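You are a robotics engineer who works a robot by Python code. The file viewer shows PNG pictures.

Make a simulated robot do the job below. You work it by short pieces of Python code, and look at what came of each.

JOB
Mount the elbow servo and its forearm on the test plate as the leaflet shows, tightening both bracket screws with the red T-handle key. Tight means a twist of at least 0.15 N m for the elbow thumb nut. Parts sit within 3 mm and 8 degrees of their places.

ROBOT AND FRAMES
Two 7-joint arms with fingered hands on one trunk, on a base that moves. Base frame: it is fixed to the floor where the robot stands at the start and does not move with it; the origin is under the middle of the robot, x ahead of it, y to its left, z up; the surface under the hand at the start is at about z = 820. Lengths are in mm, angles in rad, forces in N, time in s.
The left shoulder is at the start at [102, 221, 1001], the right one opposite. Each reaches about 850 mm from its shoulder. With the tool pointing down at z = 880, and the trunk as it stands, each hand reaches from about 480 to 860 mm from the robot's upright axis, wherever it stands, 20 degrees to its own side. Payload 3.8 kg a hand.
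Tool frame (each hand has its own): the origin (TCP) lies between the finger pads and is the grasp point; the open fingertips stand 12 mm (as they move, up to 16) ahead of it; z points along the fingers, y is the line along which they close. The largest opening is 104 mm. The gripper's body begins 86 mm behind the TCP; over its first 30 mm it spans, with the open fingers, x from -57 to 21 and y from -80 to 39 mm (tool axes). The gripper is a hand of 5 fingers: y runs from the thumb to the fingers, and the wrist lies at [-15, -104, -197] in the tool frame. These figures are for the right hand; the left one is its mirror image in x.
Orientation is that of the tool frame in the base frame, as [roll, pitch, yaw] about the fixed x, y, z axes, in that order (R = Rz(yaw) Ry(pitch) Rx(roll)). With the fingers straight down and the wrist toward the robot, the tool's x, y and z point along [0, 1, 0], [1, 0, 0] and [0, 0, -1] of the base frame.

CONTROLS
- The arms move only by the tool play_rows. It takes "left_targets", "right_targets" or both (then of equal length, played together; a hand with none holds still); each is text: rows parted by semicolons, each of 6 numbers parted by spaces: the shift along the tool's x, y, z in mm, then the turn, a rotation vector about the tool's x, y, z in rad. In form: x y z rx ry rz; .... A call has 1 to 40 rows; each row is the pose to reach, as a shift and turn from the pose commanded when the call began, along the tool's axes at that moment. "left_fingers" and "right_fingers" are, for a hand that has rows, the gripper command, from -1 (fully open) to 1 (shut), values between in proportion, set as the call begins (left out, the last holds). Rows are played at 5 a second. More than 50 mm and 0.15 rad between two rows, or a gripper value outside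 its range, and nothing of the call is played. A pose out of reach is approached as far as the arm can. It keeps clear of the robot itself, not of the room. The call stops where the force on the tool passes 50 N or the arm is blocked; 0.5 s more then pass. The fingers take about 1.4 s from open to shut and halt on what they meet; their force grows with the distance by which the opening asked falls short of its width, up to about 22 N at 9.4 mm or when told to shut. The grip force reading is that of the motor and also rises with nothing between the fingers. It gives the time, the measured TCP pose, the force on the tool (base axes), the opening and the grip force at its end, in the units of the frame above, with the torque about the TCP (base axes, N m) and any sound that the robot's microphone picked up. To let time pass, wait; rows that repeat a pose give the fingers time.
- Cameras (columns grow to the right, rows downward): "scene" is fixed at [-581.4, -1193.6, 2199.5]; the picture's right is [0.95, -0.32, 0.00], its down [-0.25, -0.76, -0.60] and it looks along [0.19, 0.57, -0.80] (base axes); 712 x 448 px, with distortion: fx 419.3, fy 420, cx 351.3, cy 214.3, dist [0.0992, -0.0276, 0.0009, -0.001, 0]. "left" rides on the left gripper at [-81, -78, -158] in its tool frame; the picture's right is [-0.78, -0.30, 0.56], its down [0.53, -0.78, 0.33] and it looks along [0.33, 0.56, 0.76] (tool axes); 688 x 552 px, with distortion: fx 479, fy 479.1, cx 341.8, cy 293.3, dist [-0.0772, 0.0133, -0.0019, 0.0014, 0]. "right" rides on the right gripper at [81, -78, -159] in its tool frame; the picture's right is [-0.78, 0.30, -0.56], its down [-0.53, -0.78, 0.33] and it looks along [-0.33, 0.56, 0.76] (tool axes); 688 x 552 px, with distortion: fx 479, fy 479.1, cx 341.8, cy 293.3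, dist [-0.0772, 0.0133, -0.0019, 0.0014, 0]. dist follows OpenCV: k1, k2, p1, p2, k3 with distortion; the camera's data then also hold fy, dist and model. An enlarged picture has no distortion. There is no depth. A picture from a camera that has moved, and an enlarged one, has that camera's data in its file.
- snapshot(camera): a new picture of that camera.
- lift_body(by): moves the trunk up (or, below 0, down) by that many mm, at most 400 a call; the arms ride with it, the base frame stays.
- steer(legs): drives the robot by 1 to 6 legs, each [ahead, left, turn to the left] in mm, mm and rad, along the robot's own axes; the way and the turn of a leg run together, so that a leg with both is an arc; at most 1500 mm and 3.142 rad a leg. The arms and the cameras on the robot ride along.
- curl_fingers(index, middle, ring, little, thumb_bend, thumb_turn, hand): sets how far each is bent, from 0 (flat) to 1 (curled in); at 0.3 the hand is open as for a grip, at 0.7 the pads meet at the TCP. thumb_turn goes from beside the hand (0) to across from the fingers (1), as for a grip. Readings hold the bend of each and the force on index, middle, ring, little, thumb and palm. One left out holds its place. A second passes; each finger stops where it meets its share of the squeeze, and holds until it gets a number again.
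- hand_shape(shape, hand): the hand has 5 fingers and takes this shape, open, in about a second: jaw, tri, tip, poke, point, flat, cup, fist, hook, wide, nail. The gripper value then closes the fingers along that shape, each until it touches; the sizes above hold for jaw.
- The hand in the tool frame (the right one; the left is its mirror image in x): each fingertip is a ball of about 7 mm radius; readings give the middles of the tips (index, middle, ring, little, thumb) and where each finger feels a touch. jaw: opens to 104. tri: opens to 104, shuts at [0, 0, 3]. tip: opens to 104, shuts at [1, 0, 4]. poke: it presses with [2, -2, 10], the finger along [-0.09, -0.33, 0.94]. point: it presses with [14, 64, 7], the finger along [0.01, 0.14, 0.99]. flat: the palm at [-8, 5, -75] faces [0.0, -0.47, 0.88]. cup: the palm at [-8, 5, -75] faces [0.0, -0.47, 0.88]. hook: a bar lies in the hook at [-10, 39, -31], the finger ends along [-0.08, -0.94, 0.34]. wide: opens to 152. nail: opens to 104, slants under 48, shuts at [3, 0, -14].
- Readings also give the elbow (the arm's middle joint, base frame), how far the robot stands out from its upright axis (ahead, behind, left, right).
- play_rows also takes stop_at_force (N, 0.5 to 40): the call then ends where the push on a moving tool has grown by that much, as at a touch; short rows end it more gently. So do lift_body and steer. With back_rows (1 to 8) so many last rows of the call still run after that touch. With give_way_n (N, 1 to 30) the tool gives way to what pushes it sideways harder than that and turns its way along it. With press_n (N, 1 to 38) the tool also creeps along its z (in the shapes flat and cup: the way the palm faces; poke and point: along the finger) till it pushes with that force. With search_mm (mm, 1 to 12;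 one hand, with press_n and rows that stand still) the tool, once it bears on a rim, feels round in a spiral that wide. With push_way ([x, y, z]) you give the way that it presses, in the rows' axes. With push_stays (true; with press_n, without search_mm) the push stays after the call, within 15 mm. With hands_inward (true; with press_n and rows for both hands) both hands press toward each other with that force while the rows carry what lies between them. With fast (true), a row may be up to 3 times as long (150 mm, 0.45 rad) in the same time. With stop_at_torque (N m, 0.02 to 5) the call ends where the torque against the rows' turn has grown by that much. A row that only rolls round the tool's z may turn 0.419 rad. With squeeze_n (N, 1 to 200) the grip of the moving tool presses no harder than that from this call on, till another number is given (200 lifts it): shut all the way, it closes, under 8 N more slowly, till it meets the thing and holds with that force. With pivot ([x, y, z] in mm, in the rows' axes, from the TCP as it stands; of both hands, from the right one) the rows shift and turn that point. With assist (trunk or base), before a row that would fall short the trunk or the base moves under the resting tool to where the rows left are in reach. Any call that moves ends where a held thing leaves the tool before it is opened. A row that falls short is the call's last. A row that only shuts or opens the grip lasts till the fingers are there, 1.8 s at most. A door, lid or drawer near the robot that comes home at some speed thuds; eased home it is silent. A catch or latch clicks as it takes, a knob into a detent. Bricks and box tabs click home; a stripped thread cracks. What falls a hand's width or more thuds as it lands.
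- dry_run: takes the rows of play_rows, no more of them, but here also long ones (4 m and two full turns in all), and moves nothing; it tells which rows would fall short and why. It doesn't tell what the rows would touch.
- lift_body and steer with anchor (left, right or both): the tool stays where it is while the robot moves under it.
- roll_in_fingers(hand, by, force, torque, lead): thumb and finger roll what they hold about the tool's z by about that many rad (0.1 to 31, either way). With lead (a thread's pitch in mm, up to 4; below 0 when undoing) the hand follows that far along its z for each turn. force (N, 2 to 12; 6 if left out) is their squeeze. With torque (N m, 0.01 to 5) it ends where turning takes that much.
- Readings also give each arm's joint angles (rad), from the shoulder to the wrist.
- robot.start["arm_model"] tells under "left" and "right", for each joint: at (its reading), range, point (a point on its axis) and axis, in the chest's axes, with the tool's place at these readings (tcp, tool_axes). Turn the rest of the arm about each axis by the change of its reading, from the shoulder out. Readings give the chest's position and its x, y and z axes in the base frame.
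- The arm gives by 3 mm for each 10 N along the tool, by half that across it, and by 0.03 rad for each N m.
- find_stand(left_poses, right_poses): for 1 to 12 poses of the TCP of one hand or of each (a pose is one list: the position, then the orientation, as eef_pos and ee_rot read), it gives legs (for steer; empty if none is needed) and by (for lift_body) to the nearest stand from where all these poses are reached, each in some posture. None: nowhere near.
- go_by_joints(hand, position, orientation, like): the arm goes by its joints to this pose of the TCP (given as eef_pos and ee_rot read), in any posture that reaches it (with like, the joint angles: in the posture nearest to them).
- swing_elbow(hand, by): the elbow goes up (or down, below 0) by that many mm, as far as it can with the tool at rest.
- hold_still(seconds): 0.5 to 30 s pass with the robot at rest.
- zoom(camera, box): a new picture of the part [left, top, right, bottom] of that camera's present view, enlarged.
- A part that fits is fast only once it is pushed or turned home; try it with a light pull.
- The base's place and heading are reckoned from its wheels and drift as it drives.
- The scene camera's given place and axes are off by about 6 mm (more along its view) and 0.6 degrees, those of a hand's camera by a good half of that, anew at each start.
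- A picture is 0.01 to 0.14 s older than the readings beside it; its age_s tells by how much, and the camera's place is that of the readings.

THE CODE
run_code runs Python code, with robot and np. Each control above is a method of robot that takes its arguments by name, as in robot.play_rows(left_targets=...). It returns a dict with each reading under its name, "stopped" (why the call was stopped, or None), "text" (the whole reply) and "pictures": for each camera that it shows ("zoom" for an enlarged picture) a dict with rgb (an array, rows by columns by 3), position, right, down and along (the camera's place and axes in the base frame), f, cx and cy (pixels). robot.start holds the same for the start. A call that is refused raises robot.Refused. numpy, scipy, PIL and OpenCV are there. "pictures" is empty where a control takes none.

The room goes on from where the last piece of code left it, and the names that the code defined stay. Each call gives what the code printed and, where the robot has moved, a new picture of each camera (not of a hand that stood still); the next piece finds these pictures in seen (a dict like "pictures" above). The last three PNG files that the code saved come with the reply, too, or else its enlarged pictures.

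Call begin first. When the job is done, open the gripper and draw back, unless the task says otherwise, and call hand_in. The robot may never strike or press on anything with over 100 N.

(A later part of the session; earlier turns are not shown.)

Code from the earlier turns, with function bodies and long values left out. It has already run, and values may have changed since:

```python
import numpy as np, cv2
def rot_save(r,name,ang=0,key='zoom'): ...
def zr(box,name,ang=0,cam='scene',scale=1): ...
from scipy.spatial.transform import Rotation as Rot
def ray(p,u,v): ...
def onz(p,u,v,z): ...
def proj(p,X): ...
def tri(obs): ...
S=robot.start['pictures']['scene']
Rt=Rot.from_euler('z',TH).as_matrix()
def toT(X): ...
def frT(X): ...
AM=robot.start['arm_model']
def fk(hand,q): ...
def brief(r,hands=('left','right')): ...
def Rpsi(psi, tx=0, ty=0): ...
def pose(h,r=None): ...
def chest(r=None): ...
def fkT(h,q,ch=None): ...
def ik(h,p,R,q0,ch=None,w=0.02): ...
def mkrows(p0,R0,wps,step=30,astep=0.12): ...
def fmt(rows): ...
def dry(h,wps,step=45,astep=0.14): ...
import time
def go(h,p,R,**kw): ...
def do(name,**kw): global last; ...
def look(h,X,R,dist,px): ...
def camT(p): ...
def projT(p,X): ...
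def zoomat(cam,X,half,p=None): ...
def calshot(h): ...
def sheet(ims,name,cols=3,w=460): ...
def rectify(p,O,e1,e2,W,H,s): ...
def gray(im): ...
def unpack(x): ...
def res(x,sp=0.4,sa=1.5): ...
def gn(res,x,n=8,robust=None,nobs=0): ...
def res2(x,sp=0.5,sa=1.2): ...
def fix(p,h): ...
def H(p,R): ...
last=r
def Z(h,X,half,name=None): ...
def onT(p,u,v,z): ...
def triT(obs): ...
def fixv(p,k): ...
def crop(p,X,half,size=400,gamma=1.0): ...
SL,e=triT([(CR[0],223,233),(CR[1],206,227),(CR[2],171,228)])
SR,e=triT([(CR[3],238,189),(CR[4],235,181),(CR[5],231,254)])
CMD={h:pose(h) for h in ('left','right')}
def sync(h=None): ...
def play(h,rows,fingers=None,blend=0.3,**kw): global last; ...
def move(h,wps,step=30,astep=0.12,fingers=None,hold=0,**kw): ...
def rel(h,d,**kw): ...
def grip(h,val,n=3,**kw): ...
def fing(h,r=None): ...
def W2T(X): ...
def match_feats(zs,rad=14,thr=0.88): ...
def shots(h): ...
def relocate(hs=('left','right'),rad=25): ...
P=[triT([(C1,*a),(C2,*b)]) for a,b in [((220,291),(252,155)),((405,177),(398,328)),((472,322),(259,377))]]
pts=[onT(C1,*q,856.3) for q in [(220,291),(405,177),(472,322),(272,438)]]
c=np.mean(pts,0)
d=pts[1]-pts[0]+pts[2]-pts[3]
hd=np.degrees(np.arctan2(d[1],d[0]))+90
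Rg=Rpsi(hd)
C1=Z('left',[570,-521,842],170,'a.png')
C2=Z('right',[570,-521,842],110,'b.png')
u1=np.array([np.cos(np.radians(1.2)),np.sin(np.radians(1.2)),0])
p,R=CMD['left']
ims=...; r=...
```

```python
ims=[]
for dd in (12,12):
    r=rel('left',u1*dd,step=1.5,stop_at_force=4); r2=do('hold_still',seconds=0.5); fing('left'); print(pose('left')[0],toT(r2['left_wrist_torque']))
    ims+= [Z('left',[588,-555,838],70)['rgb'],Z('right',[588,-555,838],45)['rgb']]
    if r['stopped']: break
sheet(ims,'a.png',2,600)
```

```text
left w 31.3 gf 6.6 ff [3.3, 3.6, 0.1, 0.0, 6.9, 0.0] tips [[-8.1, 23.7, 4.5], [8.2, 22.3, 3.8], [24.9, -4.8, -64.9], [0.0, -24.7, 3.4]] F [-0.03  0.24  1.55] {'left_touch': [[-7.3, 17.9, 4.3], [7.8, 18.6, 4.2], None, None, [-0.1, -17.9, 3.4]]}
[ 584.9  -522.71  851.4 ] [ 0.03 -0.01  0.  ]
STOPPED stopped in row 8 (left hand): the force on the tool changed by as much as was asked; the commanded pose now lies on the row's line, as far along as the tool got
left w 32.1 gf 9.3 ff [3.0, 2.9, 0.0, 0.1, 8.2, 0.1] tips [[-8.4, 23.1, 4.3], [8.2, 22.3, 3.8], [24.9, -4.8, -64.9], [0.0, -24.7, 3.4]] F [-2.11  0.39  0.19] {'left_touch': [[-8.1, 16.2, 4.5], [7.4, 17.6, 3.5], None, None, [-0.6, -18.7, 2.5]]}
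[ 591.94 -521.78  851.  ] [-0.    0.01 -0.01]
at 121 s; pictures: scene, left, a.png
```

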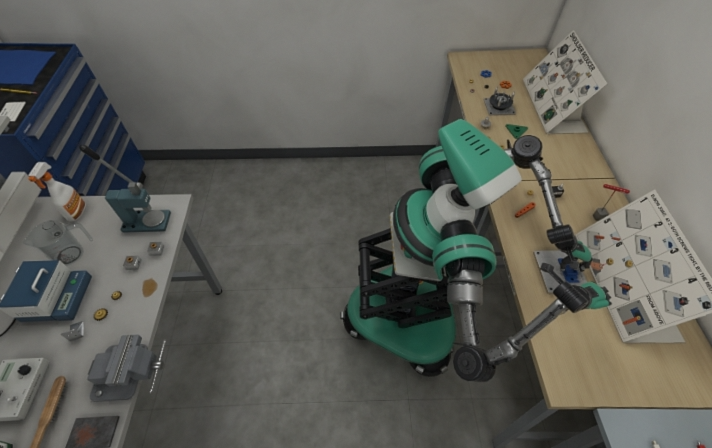

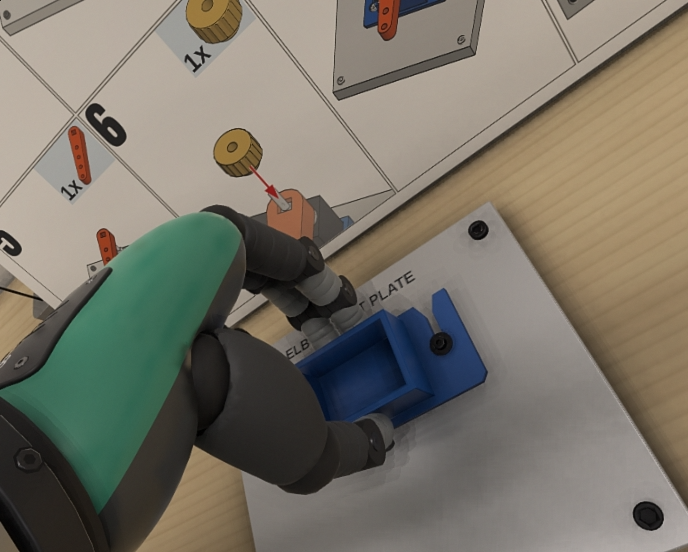

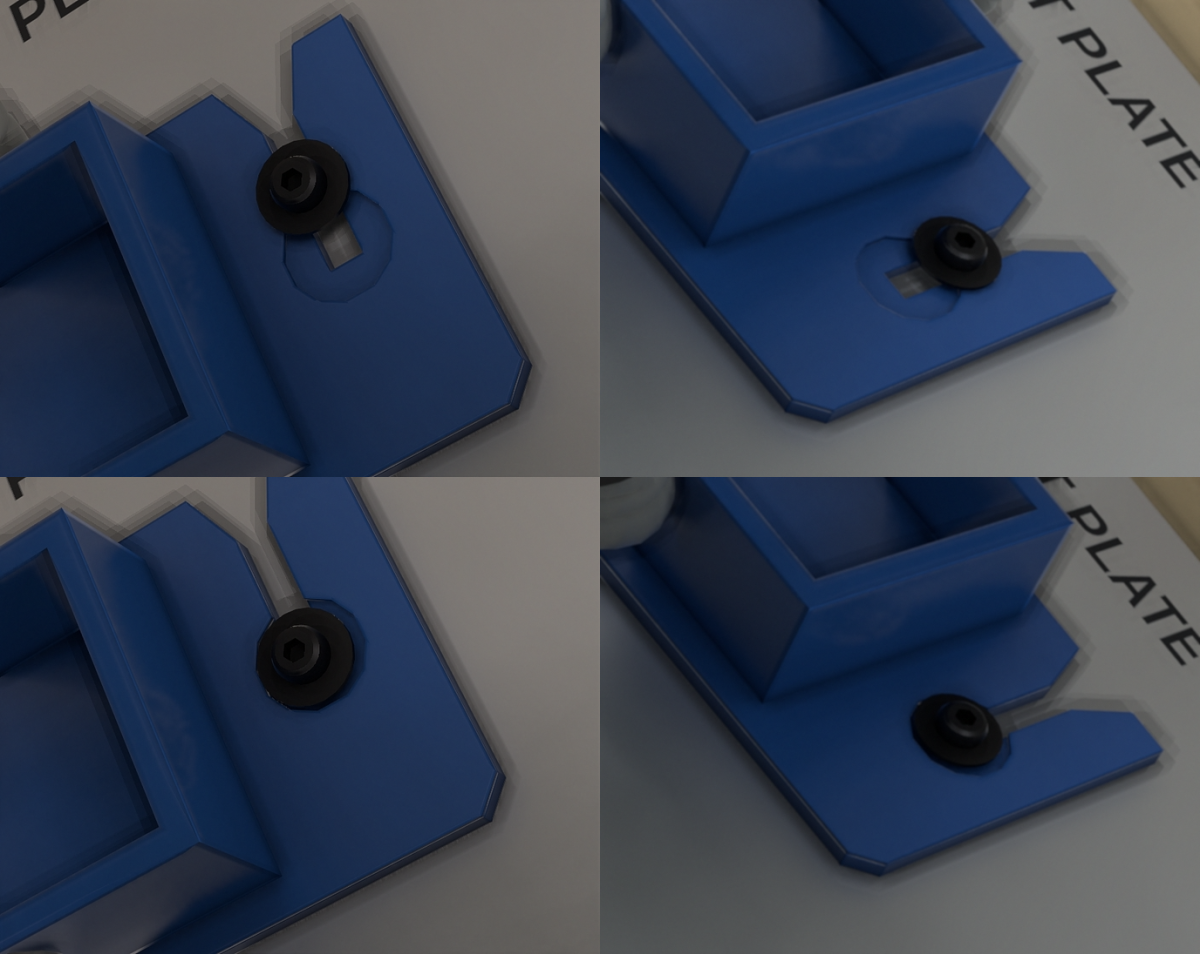

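```python
r=rel('left',[-0.2,0.5,0],hold=2); fing('left')
for val in (0.33,0.15,-0.1):
    r=grip('left',val)
fing('left')
p,R=CMD['left']
r=move('left',[(p+[0,0,50],R),(look('left',[592,-521,838],Rpsi(0,12,-14),290,(480,330)),Rpsi(0,12,-14))],step=20); brief(r,['left'])
C1=Z('left',[592,-521,842],150,'a.png'); D1=Z('left',W2T(SL),57); D2=Z('left',W2T(SR),57)
sheet([D1['rgb'],D2['rgb']],'b.png',2,688)
```

```text
left w 30.8 gf 7.4 ff [3.6, 3.2, 0.0, 0.0, 8.3, 0.0] tips [[-8.9, 22.7, 4.1], [8.2, 22.3, 3.8], [24.9, -4.8, -64.9], [0.0, -24.7, 3.4]] F [-1.15 -0.64  1.17] {'left_touch': [[-8.9, 17.7, 4.1], [7.8, 18.0, 3.1], None, None, [-0.3, -18.9, 3.5]]}
left w 54.9 gf 0.1 ff [0.1, 0.1, 0.1, 0.0, 0.0, 0.1] tips [[-9.5, 35.1, 4.3], [9.6, 34.3, 3.7], [25.3, -6.9, -55.7], [0.7, -35.8, 2.7]] F [-0.03 -0.05  0.23] {}
t 127.3 stopped: None
left T [ 577.38 -456.87  936.  ] psi -1.3 z [-0.205, -0.243, -0.948] F [ 0.5  1.1 -0.8] Tq [0.02, 0.038, -0.02] w 55.2 ff [0.0, 0.0, 0.1, 0.0, 0.0, 0.0] q [2.178, 0.403, -1.539, 1.796, 1.475, -1.365, 1.504]
at 127 s; pictures: scene, left, a.png, b.png
```

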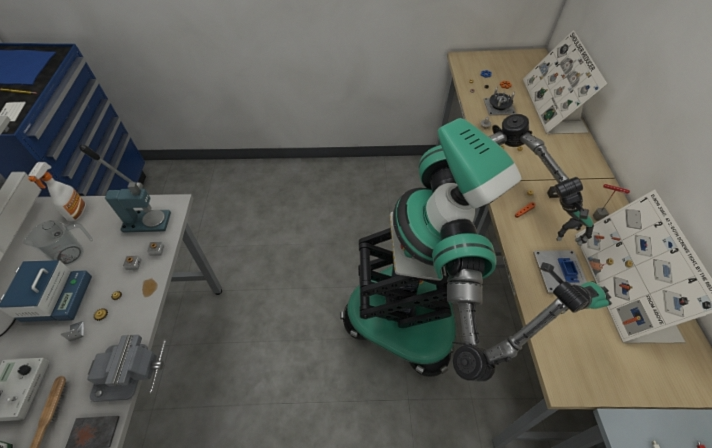

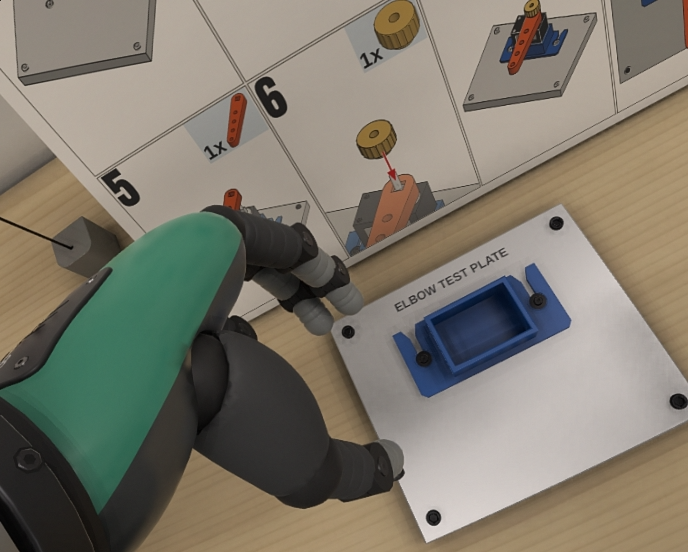

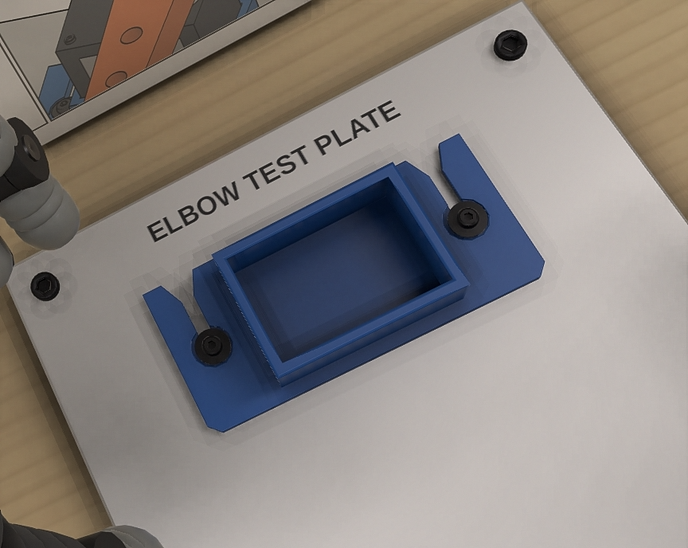

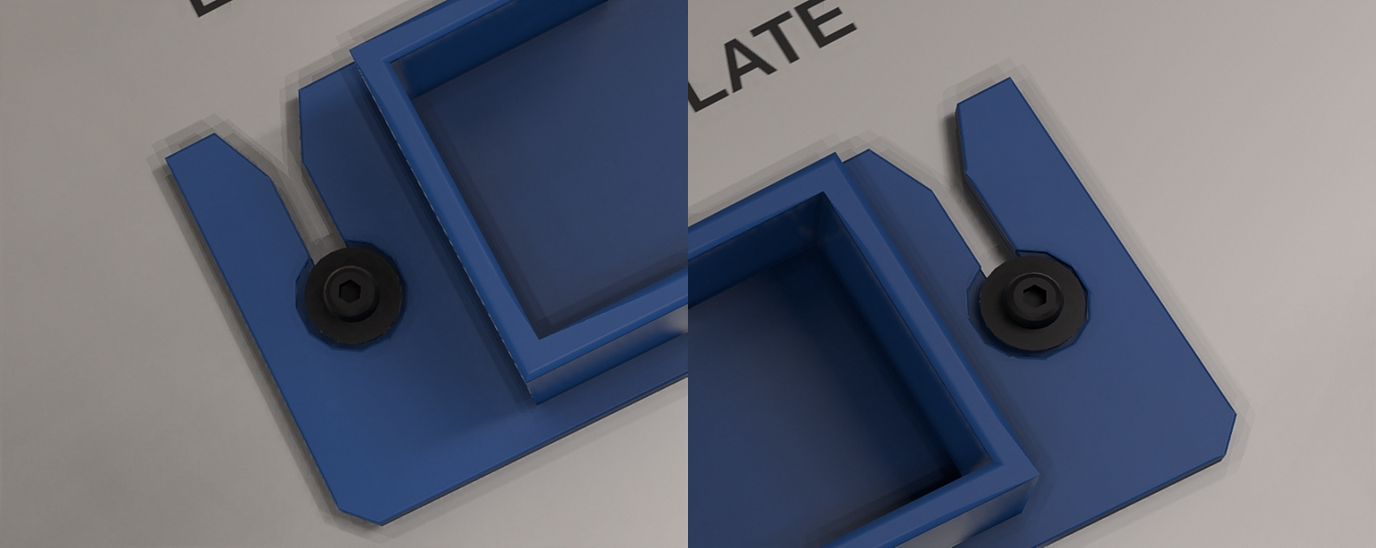

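```python
def top(p,X,half=8,s=25,gamma=0.5):
    # top-down rectified crop: up = +u, right = -v
    O=np.array(X,float)+[half,half,0]
    im,m=rectify(p,O,np.array([0,-1.,0]),np.array([-1.,0,0]),2*half,2*half,s)
    return (255*(im/255.)**gamma).astype(np.uint8)
sheet([top(D1,W2T(SL)),top(D2,W2T(SR))],'a.png',2,400)
go('left',[560,-330,960],Rpsi(-10))
CH=[chest()]
for by in (100,100,100):
    r=do('lift_body',by=by); CH.append(chest()); print(r['stopped'],chest()[0],np.degrees(np.arcsin(-chest()[1][2,0])),pose('left')[0],pose('right')[0],r['trunk travel left (down, up)'])
sync()
```

```text
short by 2.3 mm 0.4 deg
None [  92.28 -388.43 1134.8 ] 9.323002476582769 [ 562.05 -328.94 1059.7 ] [ 501.29 -721.68 1089.2 ] [-209.0, 248.0]
None [  61.56 -388.99 1237.3 ] 3.4455527039280445 [ 561.79 -329.13 1159.2 ] [ 500.28 -719.79 1189.5 ] [-309.0, 148.0]
None [  44.74 -390.14 1338.3 ] 0.429722375059592 [ 561.56 -329.41 1259.2 ] [ 499.16 -718.88 1289.4 ] [-409.0, 48.0]
at 134 s; pictures: scene, right, left, a.png
```

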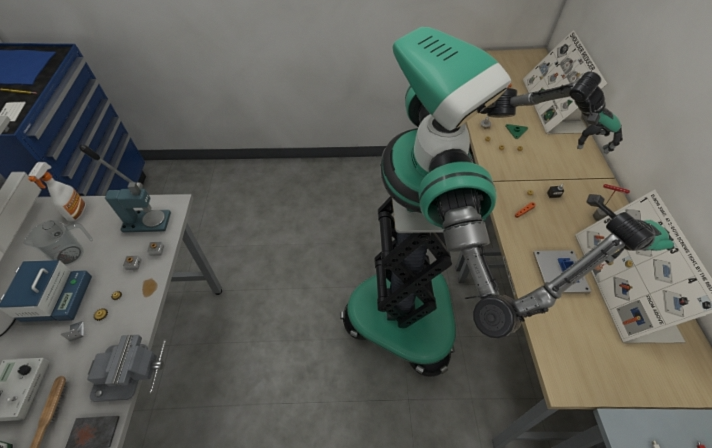

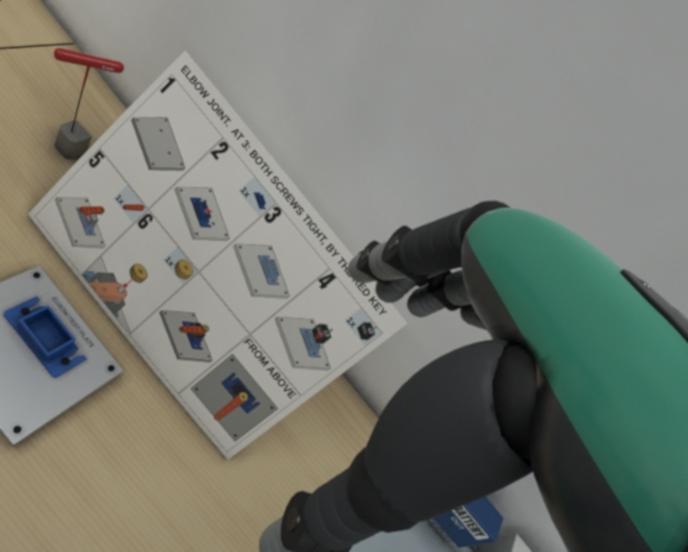

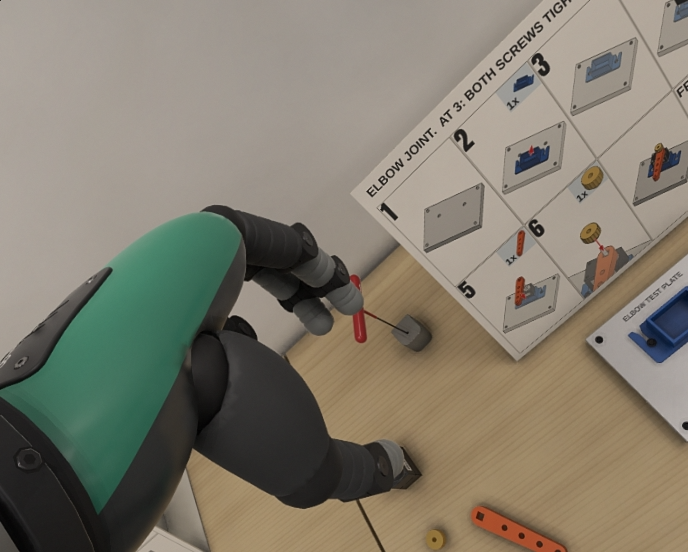

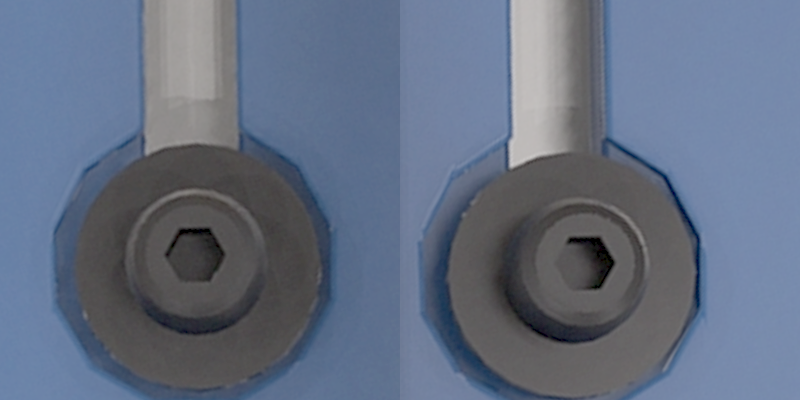

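```python
def rod(a,t):
    K=np.array([[0,-a[2],a[1]],[a[2],0,-a[0]],[-a[1],a[0],0]]); return np.eye(3)+np.sin(t)*K+(1-np.cos(t))*K@K
AX={h:np.array(AM[h]['axis'])/np.linalg.norm(AM[h]['axis'],axis=1)[:,None] for h in AM}; PT={h:np.array(AM[h]['point']) for h in AM}
RG=np.array(AM['left']['range'])
def fkJ(h,q):
    R=np.eye(3);t=np.zeros(3);A=[];P=[]
    for i in range(7):
        A.append(R@AX[h][i]);P.append(R@PT[h][i]+t)
        Ri=rod(AX[h][i],q[i]-AM[h]['at'][i]);t=t+R@(PT[h][i]-Ri@PT[h][i]);R=R@Ri
    p=R@np.array(AM[h]['tcp'])+t;A=np.array(A);P=np.array(P)
    return p,R@np.array(AM[h]['tool_axes']).T,np.vstack([np.cross(A,p-P).T/200,A.T]),P
def ik2(h,p,R,q,ch,n=25,null=0.15):
    cp,C=ch;p=C.T@(np.array(p,float)-cp);R=C.T@R;q=np.array(q,float);mid=RG.mean(1);hw=(RG[:,1]-RG[:,0])/2
    for it in range(n):
        a,B,J,P=fkJ(h,q);e=np.r_[(p-a)/200,cv2.Rodrigues(R@B.T)[0].ravel()]
        Ji=J.T@np.linalg.inv(J@J.T+1e-3*np.eye(6));x=(q-mid)/hw
        dq=Ji@e+(np.eye(7)-np.linalg.pinv(J)@J)@(-null*(it<n-6)*x**7*3)
        q=np.clip(q+dq/max(1,abs(dq).max()/0.3),RG[:,0]+0.02,RG[:,1]-0.02)
    return q,np.linalg.norm(e)
def yawrange(h,X,ch,q0,tx=0,psi0=0):
    q0,e=ik2(h,X,Rpsi(psi0,tx),q0,ch,60); out=[]
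    if e>0.01: return None
    for sg in (-1,1):
        q=q0;ps=psi0
        while abs(ps-psi0)<300:
            q,e=ik2(h,X,Rpsi(ps+sg*10,tx),q,ch,12)
            if e>0.01: break
            ps+=sg*10
        out.append(ps)
    return out
t0=time.time()
for k,ch in enumerate(CH):
    for du in (0,50):
        row=[]
        for dv_ in (-100,0,100,200):
            c2=(ch[0]+[du,dv_,0],ch[1])
            row.append((dv_,yawrange('right',[592,-520,992],c2,[-0.2,2.0,0.9,1.8,1.8,-1.1,0.5],0,20),yawrange('left',[592,-520,992],c2,[2.0,0.3,-1.4,1.6,1.4,-1.3,0.5],0,-20)))
        print(round(ch[0][2]),du,row)
print(time.time()-t0)
```

```text
1025 0 [(-100, [10, 100], [-150, 80]), (0, [-40, 140], [-140, 50]), (100, [-80, 140], [-100, 0]), (200, [-120, 120], None)]
1025 50 [(-100, [0, 120], [-160, 90]), (0, [-50, 160], [-160, 60]), (100, [-90, 150], [-120, 10]), (200, [-130, 130], None)]
1135 0 [(-100, [10, 90], [-150, 100]), (0, [-40, 130], [-130, 50]), (100, [-80, 150], [-100, 0]), (200, [-120, 150], None)]
1135 50 [(-100, [10, 110], [-180, 110]), (0, [-40, 150], [-160, 60]), (100, [-100, 210], [-120, 10]), (200, [-140, 190], None)]
1237 0 [(-100, None, [-140, 100]), (0, [-20, 80], [-120, 40]), (100, [-60, 90], [-80, -10]), (200, [-100, 90], None)]
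1237 50 [(-100, None, [-180, 110]), (0, [-30, 100], [-140, 50]), (100, [-80, 120], [-110, 0]), (200, [-130, 130], None)]
1338 0 [(-100, None, [-120, 80]), (0, None, [-100, 30]), (100, [-10, 30], [-60, -20]), (200, [20, 30], None)]
1338 50 [(-100, None, [-150, 100]), (0, [20, 40], [-120, 50]), (100, [-30, 80], [-90, 0]), (200, [-70, 80], None)]
17.218149423599243
at 134 s; pictures: none, as the robot has not moved
```

```python
r=do('lift_body',by=-260); sync(); print(r['stopped'],chest()[0],pose('left')[0],pose('right')[0]); CH2=chest()
Zs=zr([330,200,540,400],'a.png')
Zs2=zr([430,200,520,300],'b.png')
```

```text
None [ 113.01 -387.73 1072.1 ] [ 560.03 -330.2  1001.2 ] [ 498.11 -720.89 1031.7 ]
at 138 s; pictures: scene, right, left, a.png, b.png
```

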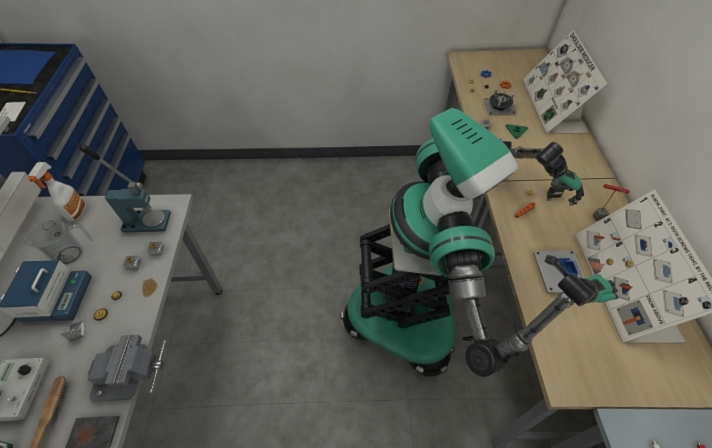

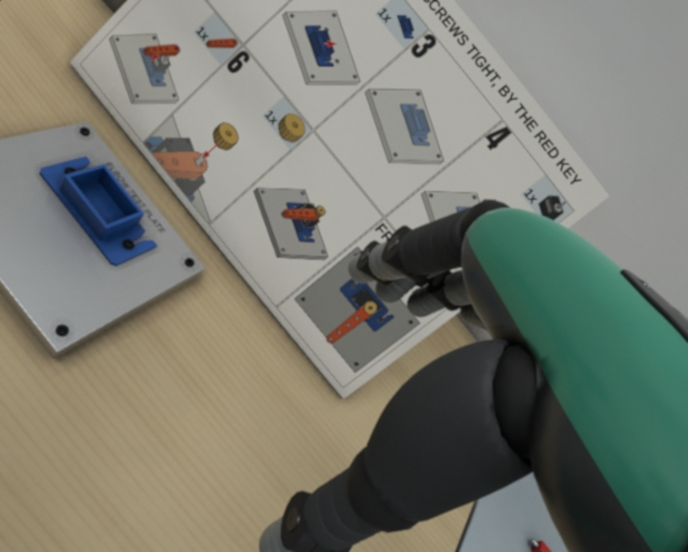

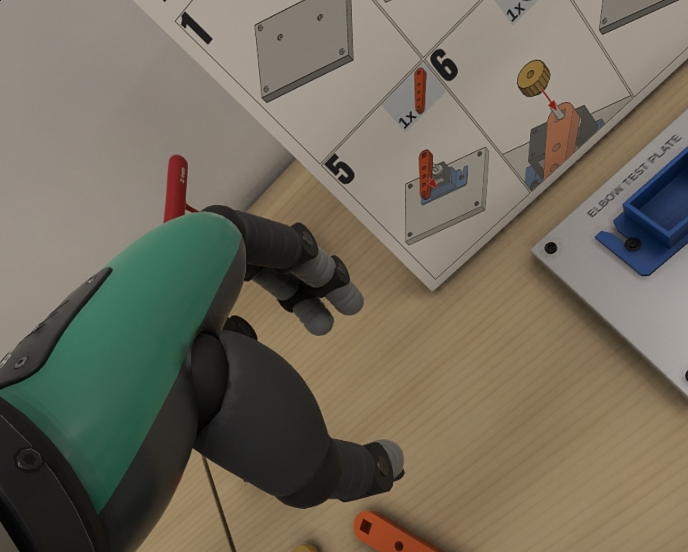

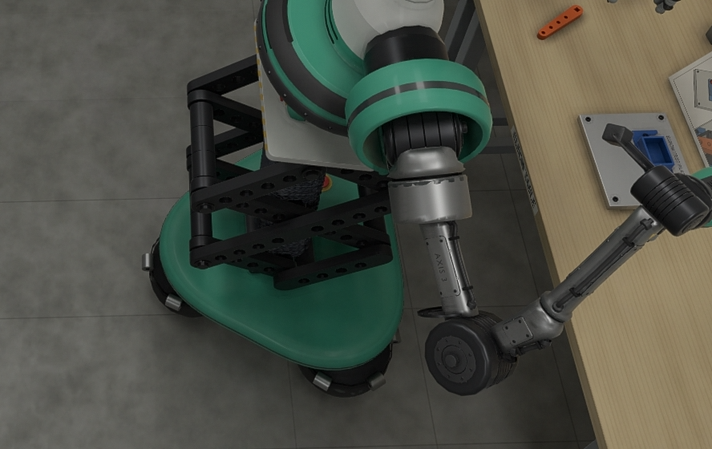

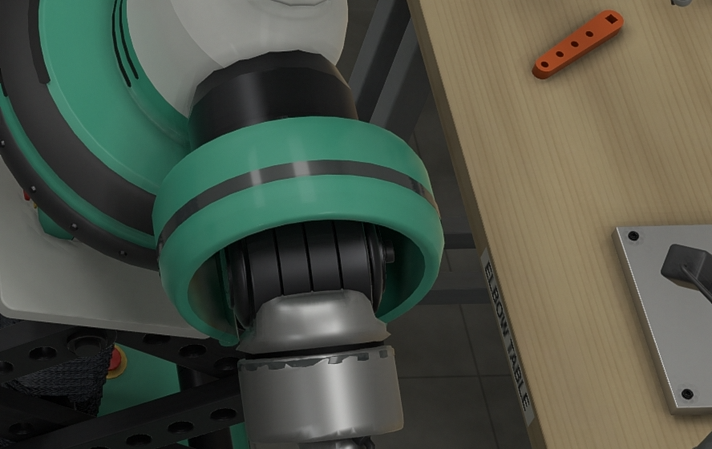

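```python
print('leg foot',onT(S,462,285,0),onT(S,457,270,0))
print('base front',[onT(Zs,*q,z) for q,z in [((403,300),180),((400,230),180),((392,375),80),((388,262),330),((388,190),560)]],'robot',toT([*last['robot x, y, heading'][:2],0]))
for du,dv_ in [(30,150),(50,150),(70,150),(50,200)]:
  for ch in (CH[0],CH2):
    c2=(ch[0]+[du,dv_,0],ch[1]); out=[]
    for z in (987,1040):
        q,e=ik2('right',[784,-270,z],Rpsi(65.3),[-0.2,2.0,0.9,1.2,1.8,-1.1,0.],c2,80); out.append((round(e,3),q[3].round(2)))
    print(du,dv_,round(ch[0][2]),out,yawrange('right',[592,-520,992],c2,[-0.2,2.0,0.9,1.8,1.8,-1.1,0.5],0,20))
```

```text
leg foot [ 462.67 -172.34    0.  ] [451.37 -73.86   0.  ]
base front [array([ 327.09, -524.8 ,  180.  ]), array([ 347.85, -359.67,  180.  ]), array([ 300.97, -654.17,   80.  ]), array([ 270.49, -501.57,  330.  ]), array([ 235.52, -456.08,  560.  ])] robot [  71.22 -391.43    0.  ]
30 150 1025 [(np.float64(0.588), np.float64(1.01)), (np.float64(0.73), np.float64(0.91))] [-110, 140]
30 150 1072 [(np.float64(0.658), np.float64(0.98)), (np.float64(0.758), np.float64(0.9))] [-110, 150]
50 150 1025 [(np.float64(0.429), np.float64(1.12)), (np.float64(0.571), np.float64(1.01))] [-110, 140]
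50 150 1072 [(np.float64(0.493), np.float64(1.09)), (np.float64(0.592), np.float64(1.01))] [-120, 160]
70 150 1025 [(np.float64(0.279), np.float64(1.22)), (np.float64(0.418), np.float64(1.11))] [-120, 140]
70 150 1072 [(np.float64(0.338), np.float64(1.19)), (np.float64(0.433), np.float64(1.11))] [-120, 160]
50 200 1025 [(np.float64(0.171), np.float64(1.12)), (np.float64(0.338), np.float64(1.0))] [-130, 130]
50 200 1072 [(np.float64(0.245), np.float64(1.08)), (np.float64(0.361), np.float64(0.99))] [-140, 150]
at 138 s; pictures: none, as the robot has not moved
```

```python
def basepose(p,R): return list(frT(p))+list(Rot.from_matrix(Rt@R).as_euler('xyz'))
for h,psi in (('right',65.3),('left',-114.7),('left',65.3),('right',-114.7)):
    r=robot.find_stand(**{h+'_poses':[basepose([784,-270,z],Rpsi(psi)) for z in (987,1035)]}); print(h,psi,r['text'])
rng=np.random.default_rng(0)
def anyik(h,p,R,ch,n=6):
    best=None
    for i in range(n):
        q0=RG[:,0]+(RG[:,1]-RG[:,0])*rng.uniform(0.15,0.85,7)
        q,e=ik2(h,p,R,q0,ch,60)
        if best is None or e<best[1]-1e-3: best=(q,e)
    return best
for du,dv_ in [(50,150),(70,200),(70,300),(70,400)]:
    c2=(CH[0][0]+[du,dv_,0],CH[0][1]); print(du,dv_,anyik('right',[784,-270,1030],Rpsi(65.3),c2))
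```

```text
right 65.3 legs: [[150.0, 0.0, 0.0], [0.0, 0.0, 0.262]]
by: 0.0
left -114.7 legs: [[225.0, -75.0, 0.0]]
by: 0.0
left 65.3 legs: [[150.0, 0.0, 0.0]]
by: 0.0
right -114.7 legs: [[75.0, 75.0, 0.0], [0.0, 0.0, 1.047]]
by: 0.0
50 150 (array([ 2.37,  0.36, -1.78,  0.96, -0.85,  1.24,  2.6 ]), np.float64(2.4739236946734426e-15))
70 200 (array([ 2.06,  0.51, -1.18,  1.14,  1.8 , -1.48, -0.42]), np.float64(8.163514517232825e-16))
70 300 (array([-0.59,  2.47,  1.09,  1.13, -0.65,  1.28,  2.37]), np.float64(1.932885213127441e-15))
70 400 (array([ 2.3 ,  0.81, -1.61,  0.97, -0.97,  1.55,  2.28]), np.float64(1.180442248897588e-15))
at 138 s; pictures: scene
```

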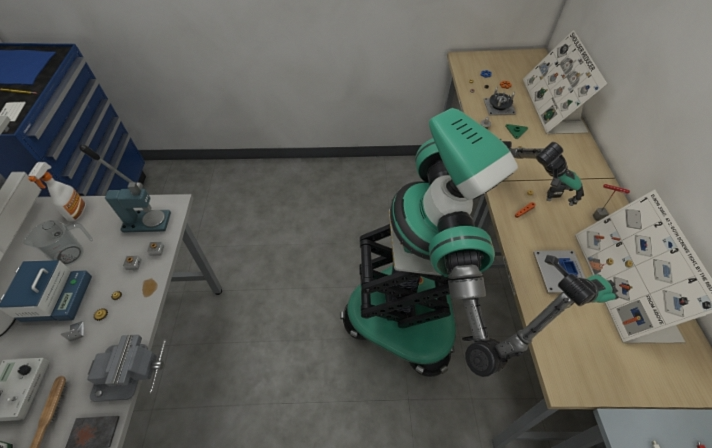

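```python
for du,dv_ in [(0,150),(30,100),(30,150),(50,150),(30,200),(50,200)]:
  for ch in (CH[0],CH2):
    c2=(ch[0]+[du,dv_,0],ch[1]); out=[]
    for z in (987,1035):
        q,e=ik2('right',[784,-270,z],Rpsi(65.3),[2.06,0.51,-1.18,1.14,1.8,-1.48,-0.42],c2,80); out.append((round(float(e),3),q))
    print(du,dv_,round(ch[0][2]),out[0][0],out[1],[yawrange('right',[592,v,992],c2,[2.06,0.51,-1.18,1.6,1.5,-1.48,0.42],0,20) for v in (-482,-558)])
```

```text
0 150 1025 0.0 (0.013, array([ 2.21, -0.07, -1.05,  0.12,  1.61, -1.53, -0.84])) [[-80, 130], [-60, 110]]
0 150 1072 0.0 (0.039, array([ 2.05, -0.06, -1.08,  0.14,  1.63, -1.46, -0.88])) [[-130, 140], [-100, 120]]
30 100 1025 0.0 (0.0, array([ 2.13,  0.09, -1.18,  0.64,  1.72, -1.46, -0.52])) [[-90, 140], [-60, 130]]
30 100 1072 0.0 (0.0, array([ 1.98,  0.08, -1.17,  0.6 ,  1.68, -1.4 , -0.58])) [[-130, 150], [-130, 140]]
30 150 1025 0.0 (0.0, array([ 2.12,  0.24, -1.19,  0.76,  1.75, -1.48, -0.53])) [[-70, 130], [-50, 110]]
30 150 1072 0.0 (0.0, array([ 1.96,  0.23, -1.18,  0.73,  1.71, -1.42, -0.59])) [[-130, 140], [-80, 130]]
50 150 1025 0.0 (0.0, array([ 2.1 ,  0.33, -1.2 ,  0.94,  1.77, -1.46, -0.44])) [[-60, 130], [-40, 110]]
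50 150 1072 0.0 (0.0, array([ 1.94,  0.32, -1.2 ,  0.92,  1.73, -1.4 , -0.49])) [[-130, 150], [-60, 130]]
30 200 1025 0.0 (0.0, array([ 2.11,  0.35, -1.2 ,  0.81,  1.8 , -1.51, -0.58])) [[-50, 120], [-50, 100]]
30 200 1072 0.0 (0.0, array([ 1.95,  0.34, -1.19,  0.79,  1.75, -1.45, -0.64])) [[-100, 130], [-60, 110]]
50 200 1025 0.0 (0.0, array([ 2.1 ,  0.44, -1.21,  0.99,  1.82, -1.49, -0.5 ])) [[-40, 120], [-40, 100]]
50 200 1072 0.0 (0.0, array([ 1.94,  0.43, -1.2 ,  0.97,  1.77, -1.43, -0.55])) [[-80, 130], [-50, 110]]
at 138 s; pictures: none, as the robot has not moved
```

```python
go('left',[540,-230,1000],Rpsi(-10))
tgt=np.array([520,-640,1080.]);R=Rpsi(30)
q,e=ik2('right',tgt,R,[2.06,0.8,-1.18,1.8,1.5,-1.48,0.42],chest(),80); print(q,e,fkT('right',q)[2][3])
bp=basepose(tgt,R)
try:
    r=do('go_by_joints',hand='right',position=bp[:3],orientation=bp[3:],like=list(q)); brief(r)
except robot.Refused as ex: print('refused',ex)
sync()
```

```text
[ 2.05  1.38 -1.11  2.07  1.8  -1.51  0.27] 6.51223174224333e-16 [ 236.16 -888.61 1091.67]
t 142.5 stopped: None
left T [ 539.67 -229.18  996.5 ] psi -10.2 z [-0.004, 0.002, -1.0] F [-1.54  0.25 -1.5 ] Tq [-0.049, -0.078, -0.01] w 55.2 ff [0.0, 0.0, 0.0, 0.0, 0.1, 0.0] q [1.515, 0.96, -0.784, 2.251, 1.216, -1.731, 0.89]
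right T [ 518.51 -640.8  1078.8 ] psi 30.0 z [-0.002, -0.004, -1.0] F [-0.93 -0.71 -1.9 ] Tq [0.059, -0.055, -0.01] w 103.8 ff [0.1, 0.1, 0.1, 0.0, 0.0, 0.1] q [1.857, 1.356, -0.902, 2.075, 1.77, -1.557, 0.276]
at 142 s; pictures: scene, right, left
```

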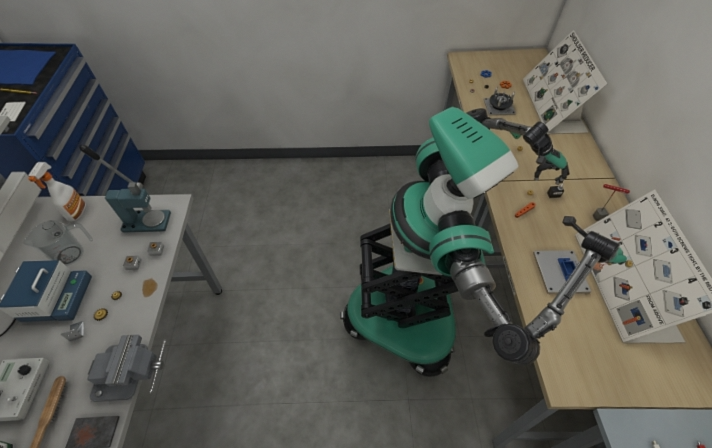

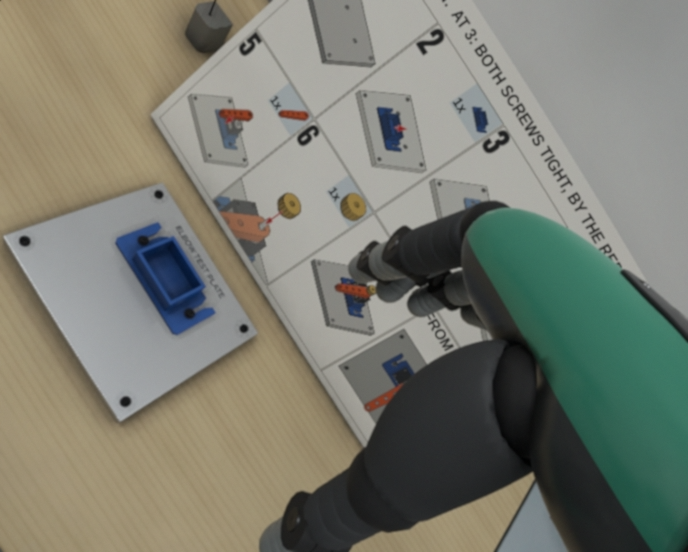

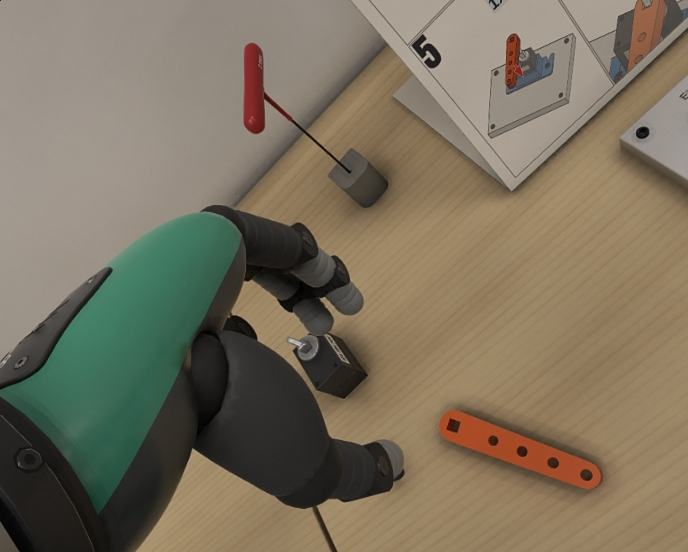

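```python
r=do('steer',legs=[[40,100,0]]); r=do('hold_still',seconds=1); sync(); brief(r); print(toT([*r['robot x, y, heading'][:2],0]),chest()[0])
go('left',[590,-190,990],Rpsi(-30,-10),hold=2)
go('right',[600,-440,1060],Rpsi(30,-10),hold=2)
relocate()
K1=Z('left',[784,-270,930],150,'a.png');K2=Z('right',[784,-270,930],150,'b.png')
```

```text
t 144.8 stopped: None
left T [ 579.21 -130.15  999.1 ] psi -10.2 z [-0.003, 0.0, -1.0] F [ 0.13 -0.07 -0.9 ] Tq [-0.018, 0.026, 0.0] w 55.2 ff [0.1, 0.0, 0.0, 0.1, 0.1, 0.1] q [1.522, 0.958, -0.78, 2.25, 1.22, -1.737, 0.89]
right T [ 558.55 -542.34 1081.1 ] psi 30.0 z [-0.001, -0.002, -1.0] F [-0.7  -0.11 -0.4 ] Tq [-0.001, -0.032, 0.02] w 103.9 ff [0.0, 0.0, 0.0, 0.0, 0.1, 0.0] q [1.862, 1.353, -0.899, 2.073, 1.772, -1.562, 0.278]
left_mean force [0.12, 0.09, 0.15]
right_mean force [0.1, 0.03, 0.15]
[ 110.72 -289.57    0.  ] [ 152.41 -289.58 1069.6 ]
left 22 features
right 28 features
offset [-0.86 -1.96 -1.28 -2.46] median px 0.4843660412124375
at 147 s; pictures: scene, right, left, a.png, b.png
```

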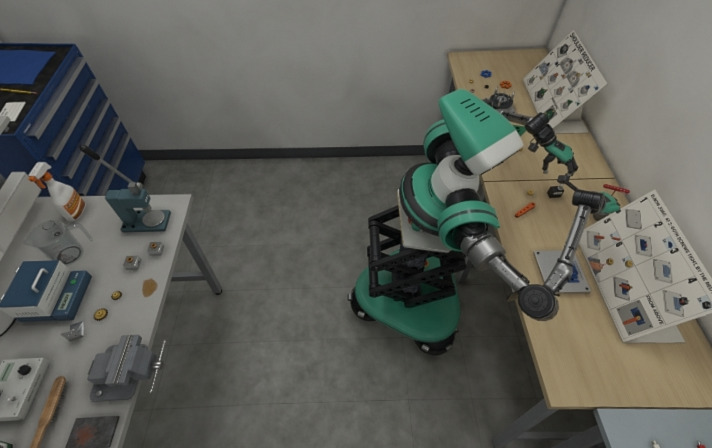

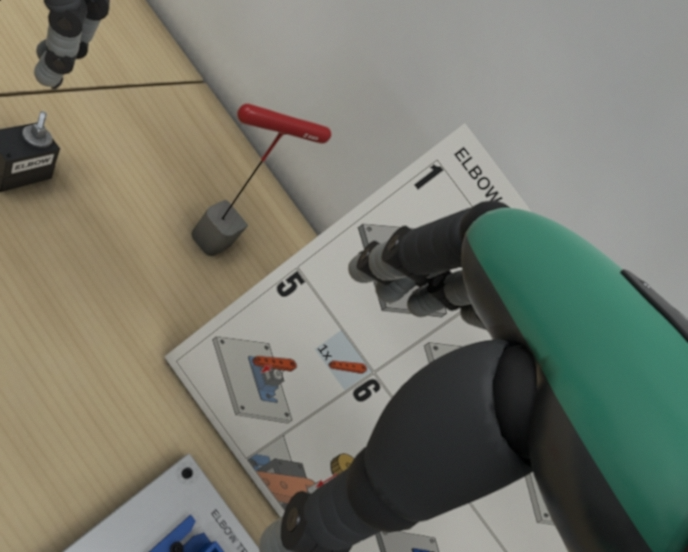

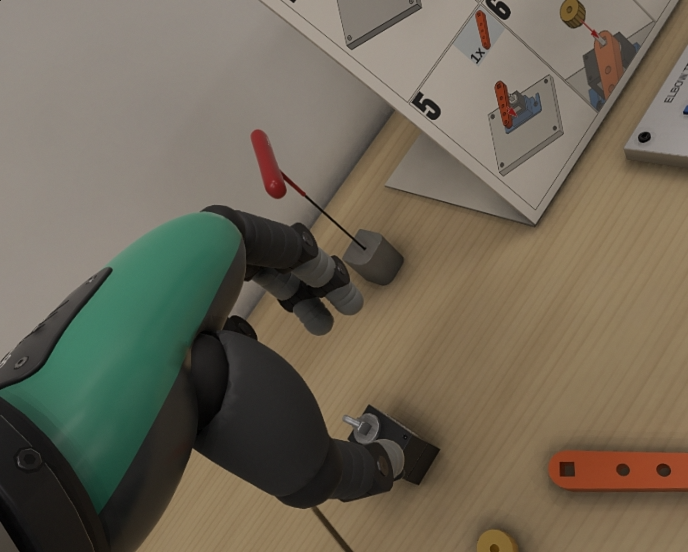

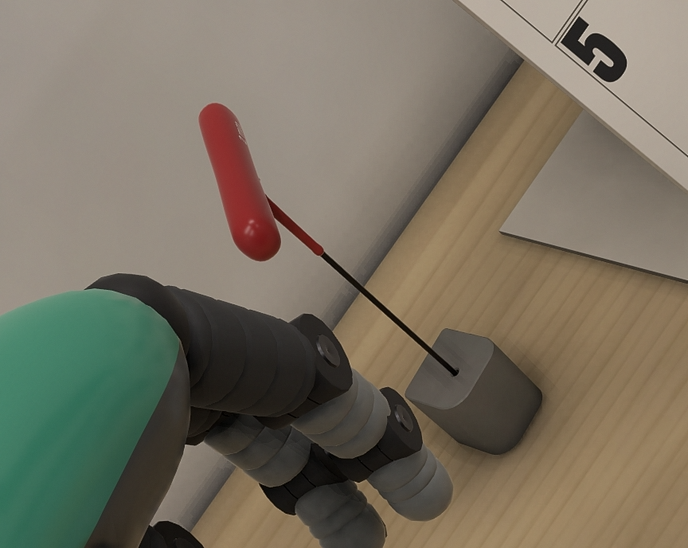

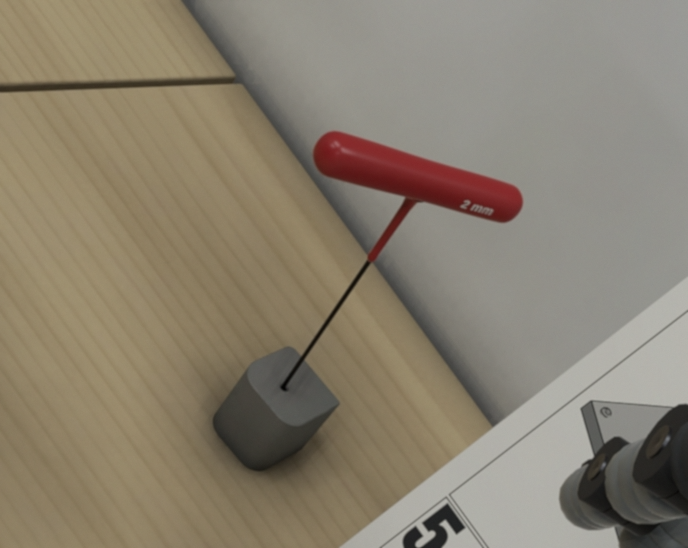

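```python
ka,e1=triT([(K1,257,238),(K2,337,154)]);kb,e2_=triT([(K1,215,119),(K2,502,202)]);ks,e3=triT([(K1,321,252),(K2,372,260)]);kh,e4=triT([(K1,455,372),(K2,284,388)])
print(ka,e1,kb,e2_,ks,e3,kh,e4); kc=(ka+kb)/2; d=kb-ka; print(kc,np.linalg.norm(d),np.degrees(np.arctan2(d[1],d[0])))
print('dia',47/K2['f']*np.linalg.norm(ka-camT(K2)[0]))
r=do('hand_shape',shape='jaw',hand='right')
for val in (0.5,0.7):
    r=grip('right',val); fing('right'); print(r['right_fingertips'])
```

```text
[ 751.58 -253.69  985.43] [0.25, 0.25] [ 811.88 -285.27  991.69] [1.41, 1.41] [ 785.13 -270.76  943.97] [0.28, 0.28] [ 788.2  -272.82  857.68] [0.55, 0.55]
[ 781.73 -269.48  988.56] 68.35918133112013 -27.642451413180048
dia 17.397709544725192
right w 26.3 gf 0.1 ff [0.0, 0.0, 0.1, 0.0, 0.1, 0.0] tips [[5.3, 18.9, 4.1], [-10.7, 19.1, 3.6], [-26.0, 20.9, -0.1], [0.6, -21.5, 2.7]] F [ 0.01 -0.08 -0.17] {}
[[5.3, 18.9, 4.1], [-10.7, 19.1, 3.6], [-26.0, 20.9, -0.1], [-41.7, 22.9, -12.0], [0.6, -21.5, 2.7]]
right w 15.0 gf 0.1 ff [0.0, 0.0, 0.1, 0.0, 0.1, 0.0] tips [[6.6, 13.2, 4.2], [-11.6, 15.4, 3.9], [-27.2, 16.1, -0.8], [0.3, -14.9, 3.1]] F [ 0.16  0.15 -0.02] {}
[[6.6, 13.2, 4.2], [-11.6, 15.4, 3.9], [-27.2, 16.1, -0.8], [-42.1, 17.4, -11.1], [0.3, -14.9, 3.1]]
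at 152 s; pictures: scene, right
```

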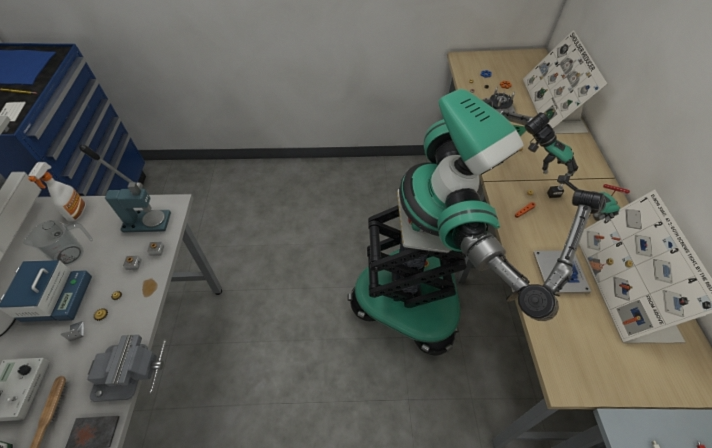

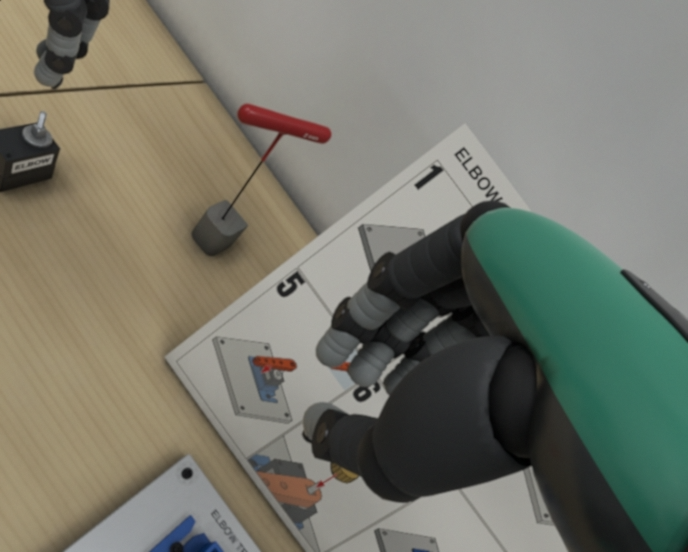

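```python
Rk=Rpsi(62.4)
r=move('right',[([700,-330,1070],Rk)],fingers=0.0,step=25,hold=2); brief(r,['right'])
K3=Z('right',[784,-270,935],200,'a.png')
r=move('right',[([782,-269.5,1060],Rk),([782,-269.5,1030],Rk)],step=20,hold=2); brief(r,['right'])
K4=Z('right',[784,-270,950],220,'b.png')
```

```text
t 154.1 stopped: None
right T [ 699.06 -329.   1068.1 ] psi 62.2 z [0.004, -0.001, -1.0] F [0.62 0.72 0.2 ] Tq [-0.019, -0.006, -0.01] w 51.5 ff [0.0, 0.0, 0.0, 0.1, 0.1, 0.0] q [1.915, 0.508, -1.07, 1.367, 1.658, -1.485, -0.176]
left_mean force [0.22, 0.28, 0.28]
right_mean force [0.33, -0.18, -0.01]
t 156.1 stopped: None
right T [ 782.15 -268.56 1030.3 ] psi 62.3 z [0.001, 0.0, -1.0] F [-0.04 -0.22 -0.1 ] Tq [0.048, 0.015, 0.03] w 51.5 ff [0.1, 0.0, 0.0, 0.1, 0.1, 0.1] q [1.927, 0.159, -1.122, 0.808, 1.585, -1.391, -0.422]
left_mean force [-0.13, 0.0, -0.08]
right_mean force [-0.13, -0.56, -0.07]
at 156 s; pictures: scene, right, a.png, b.png
```

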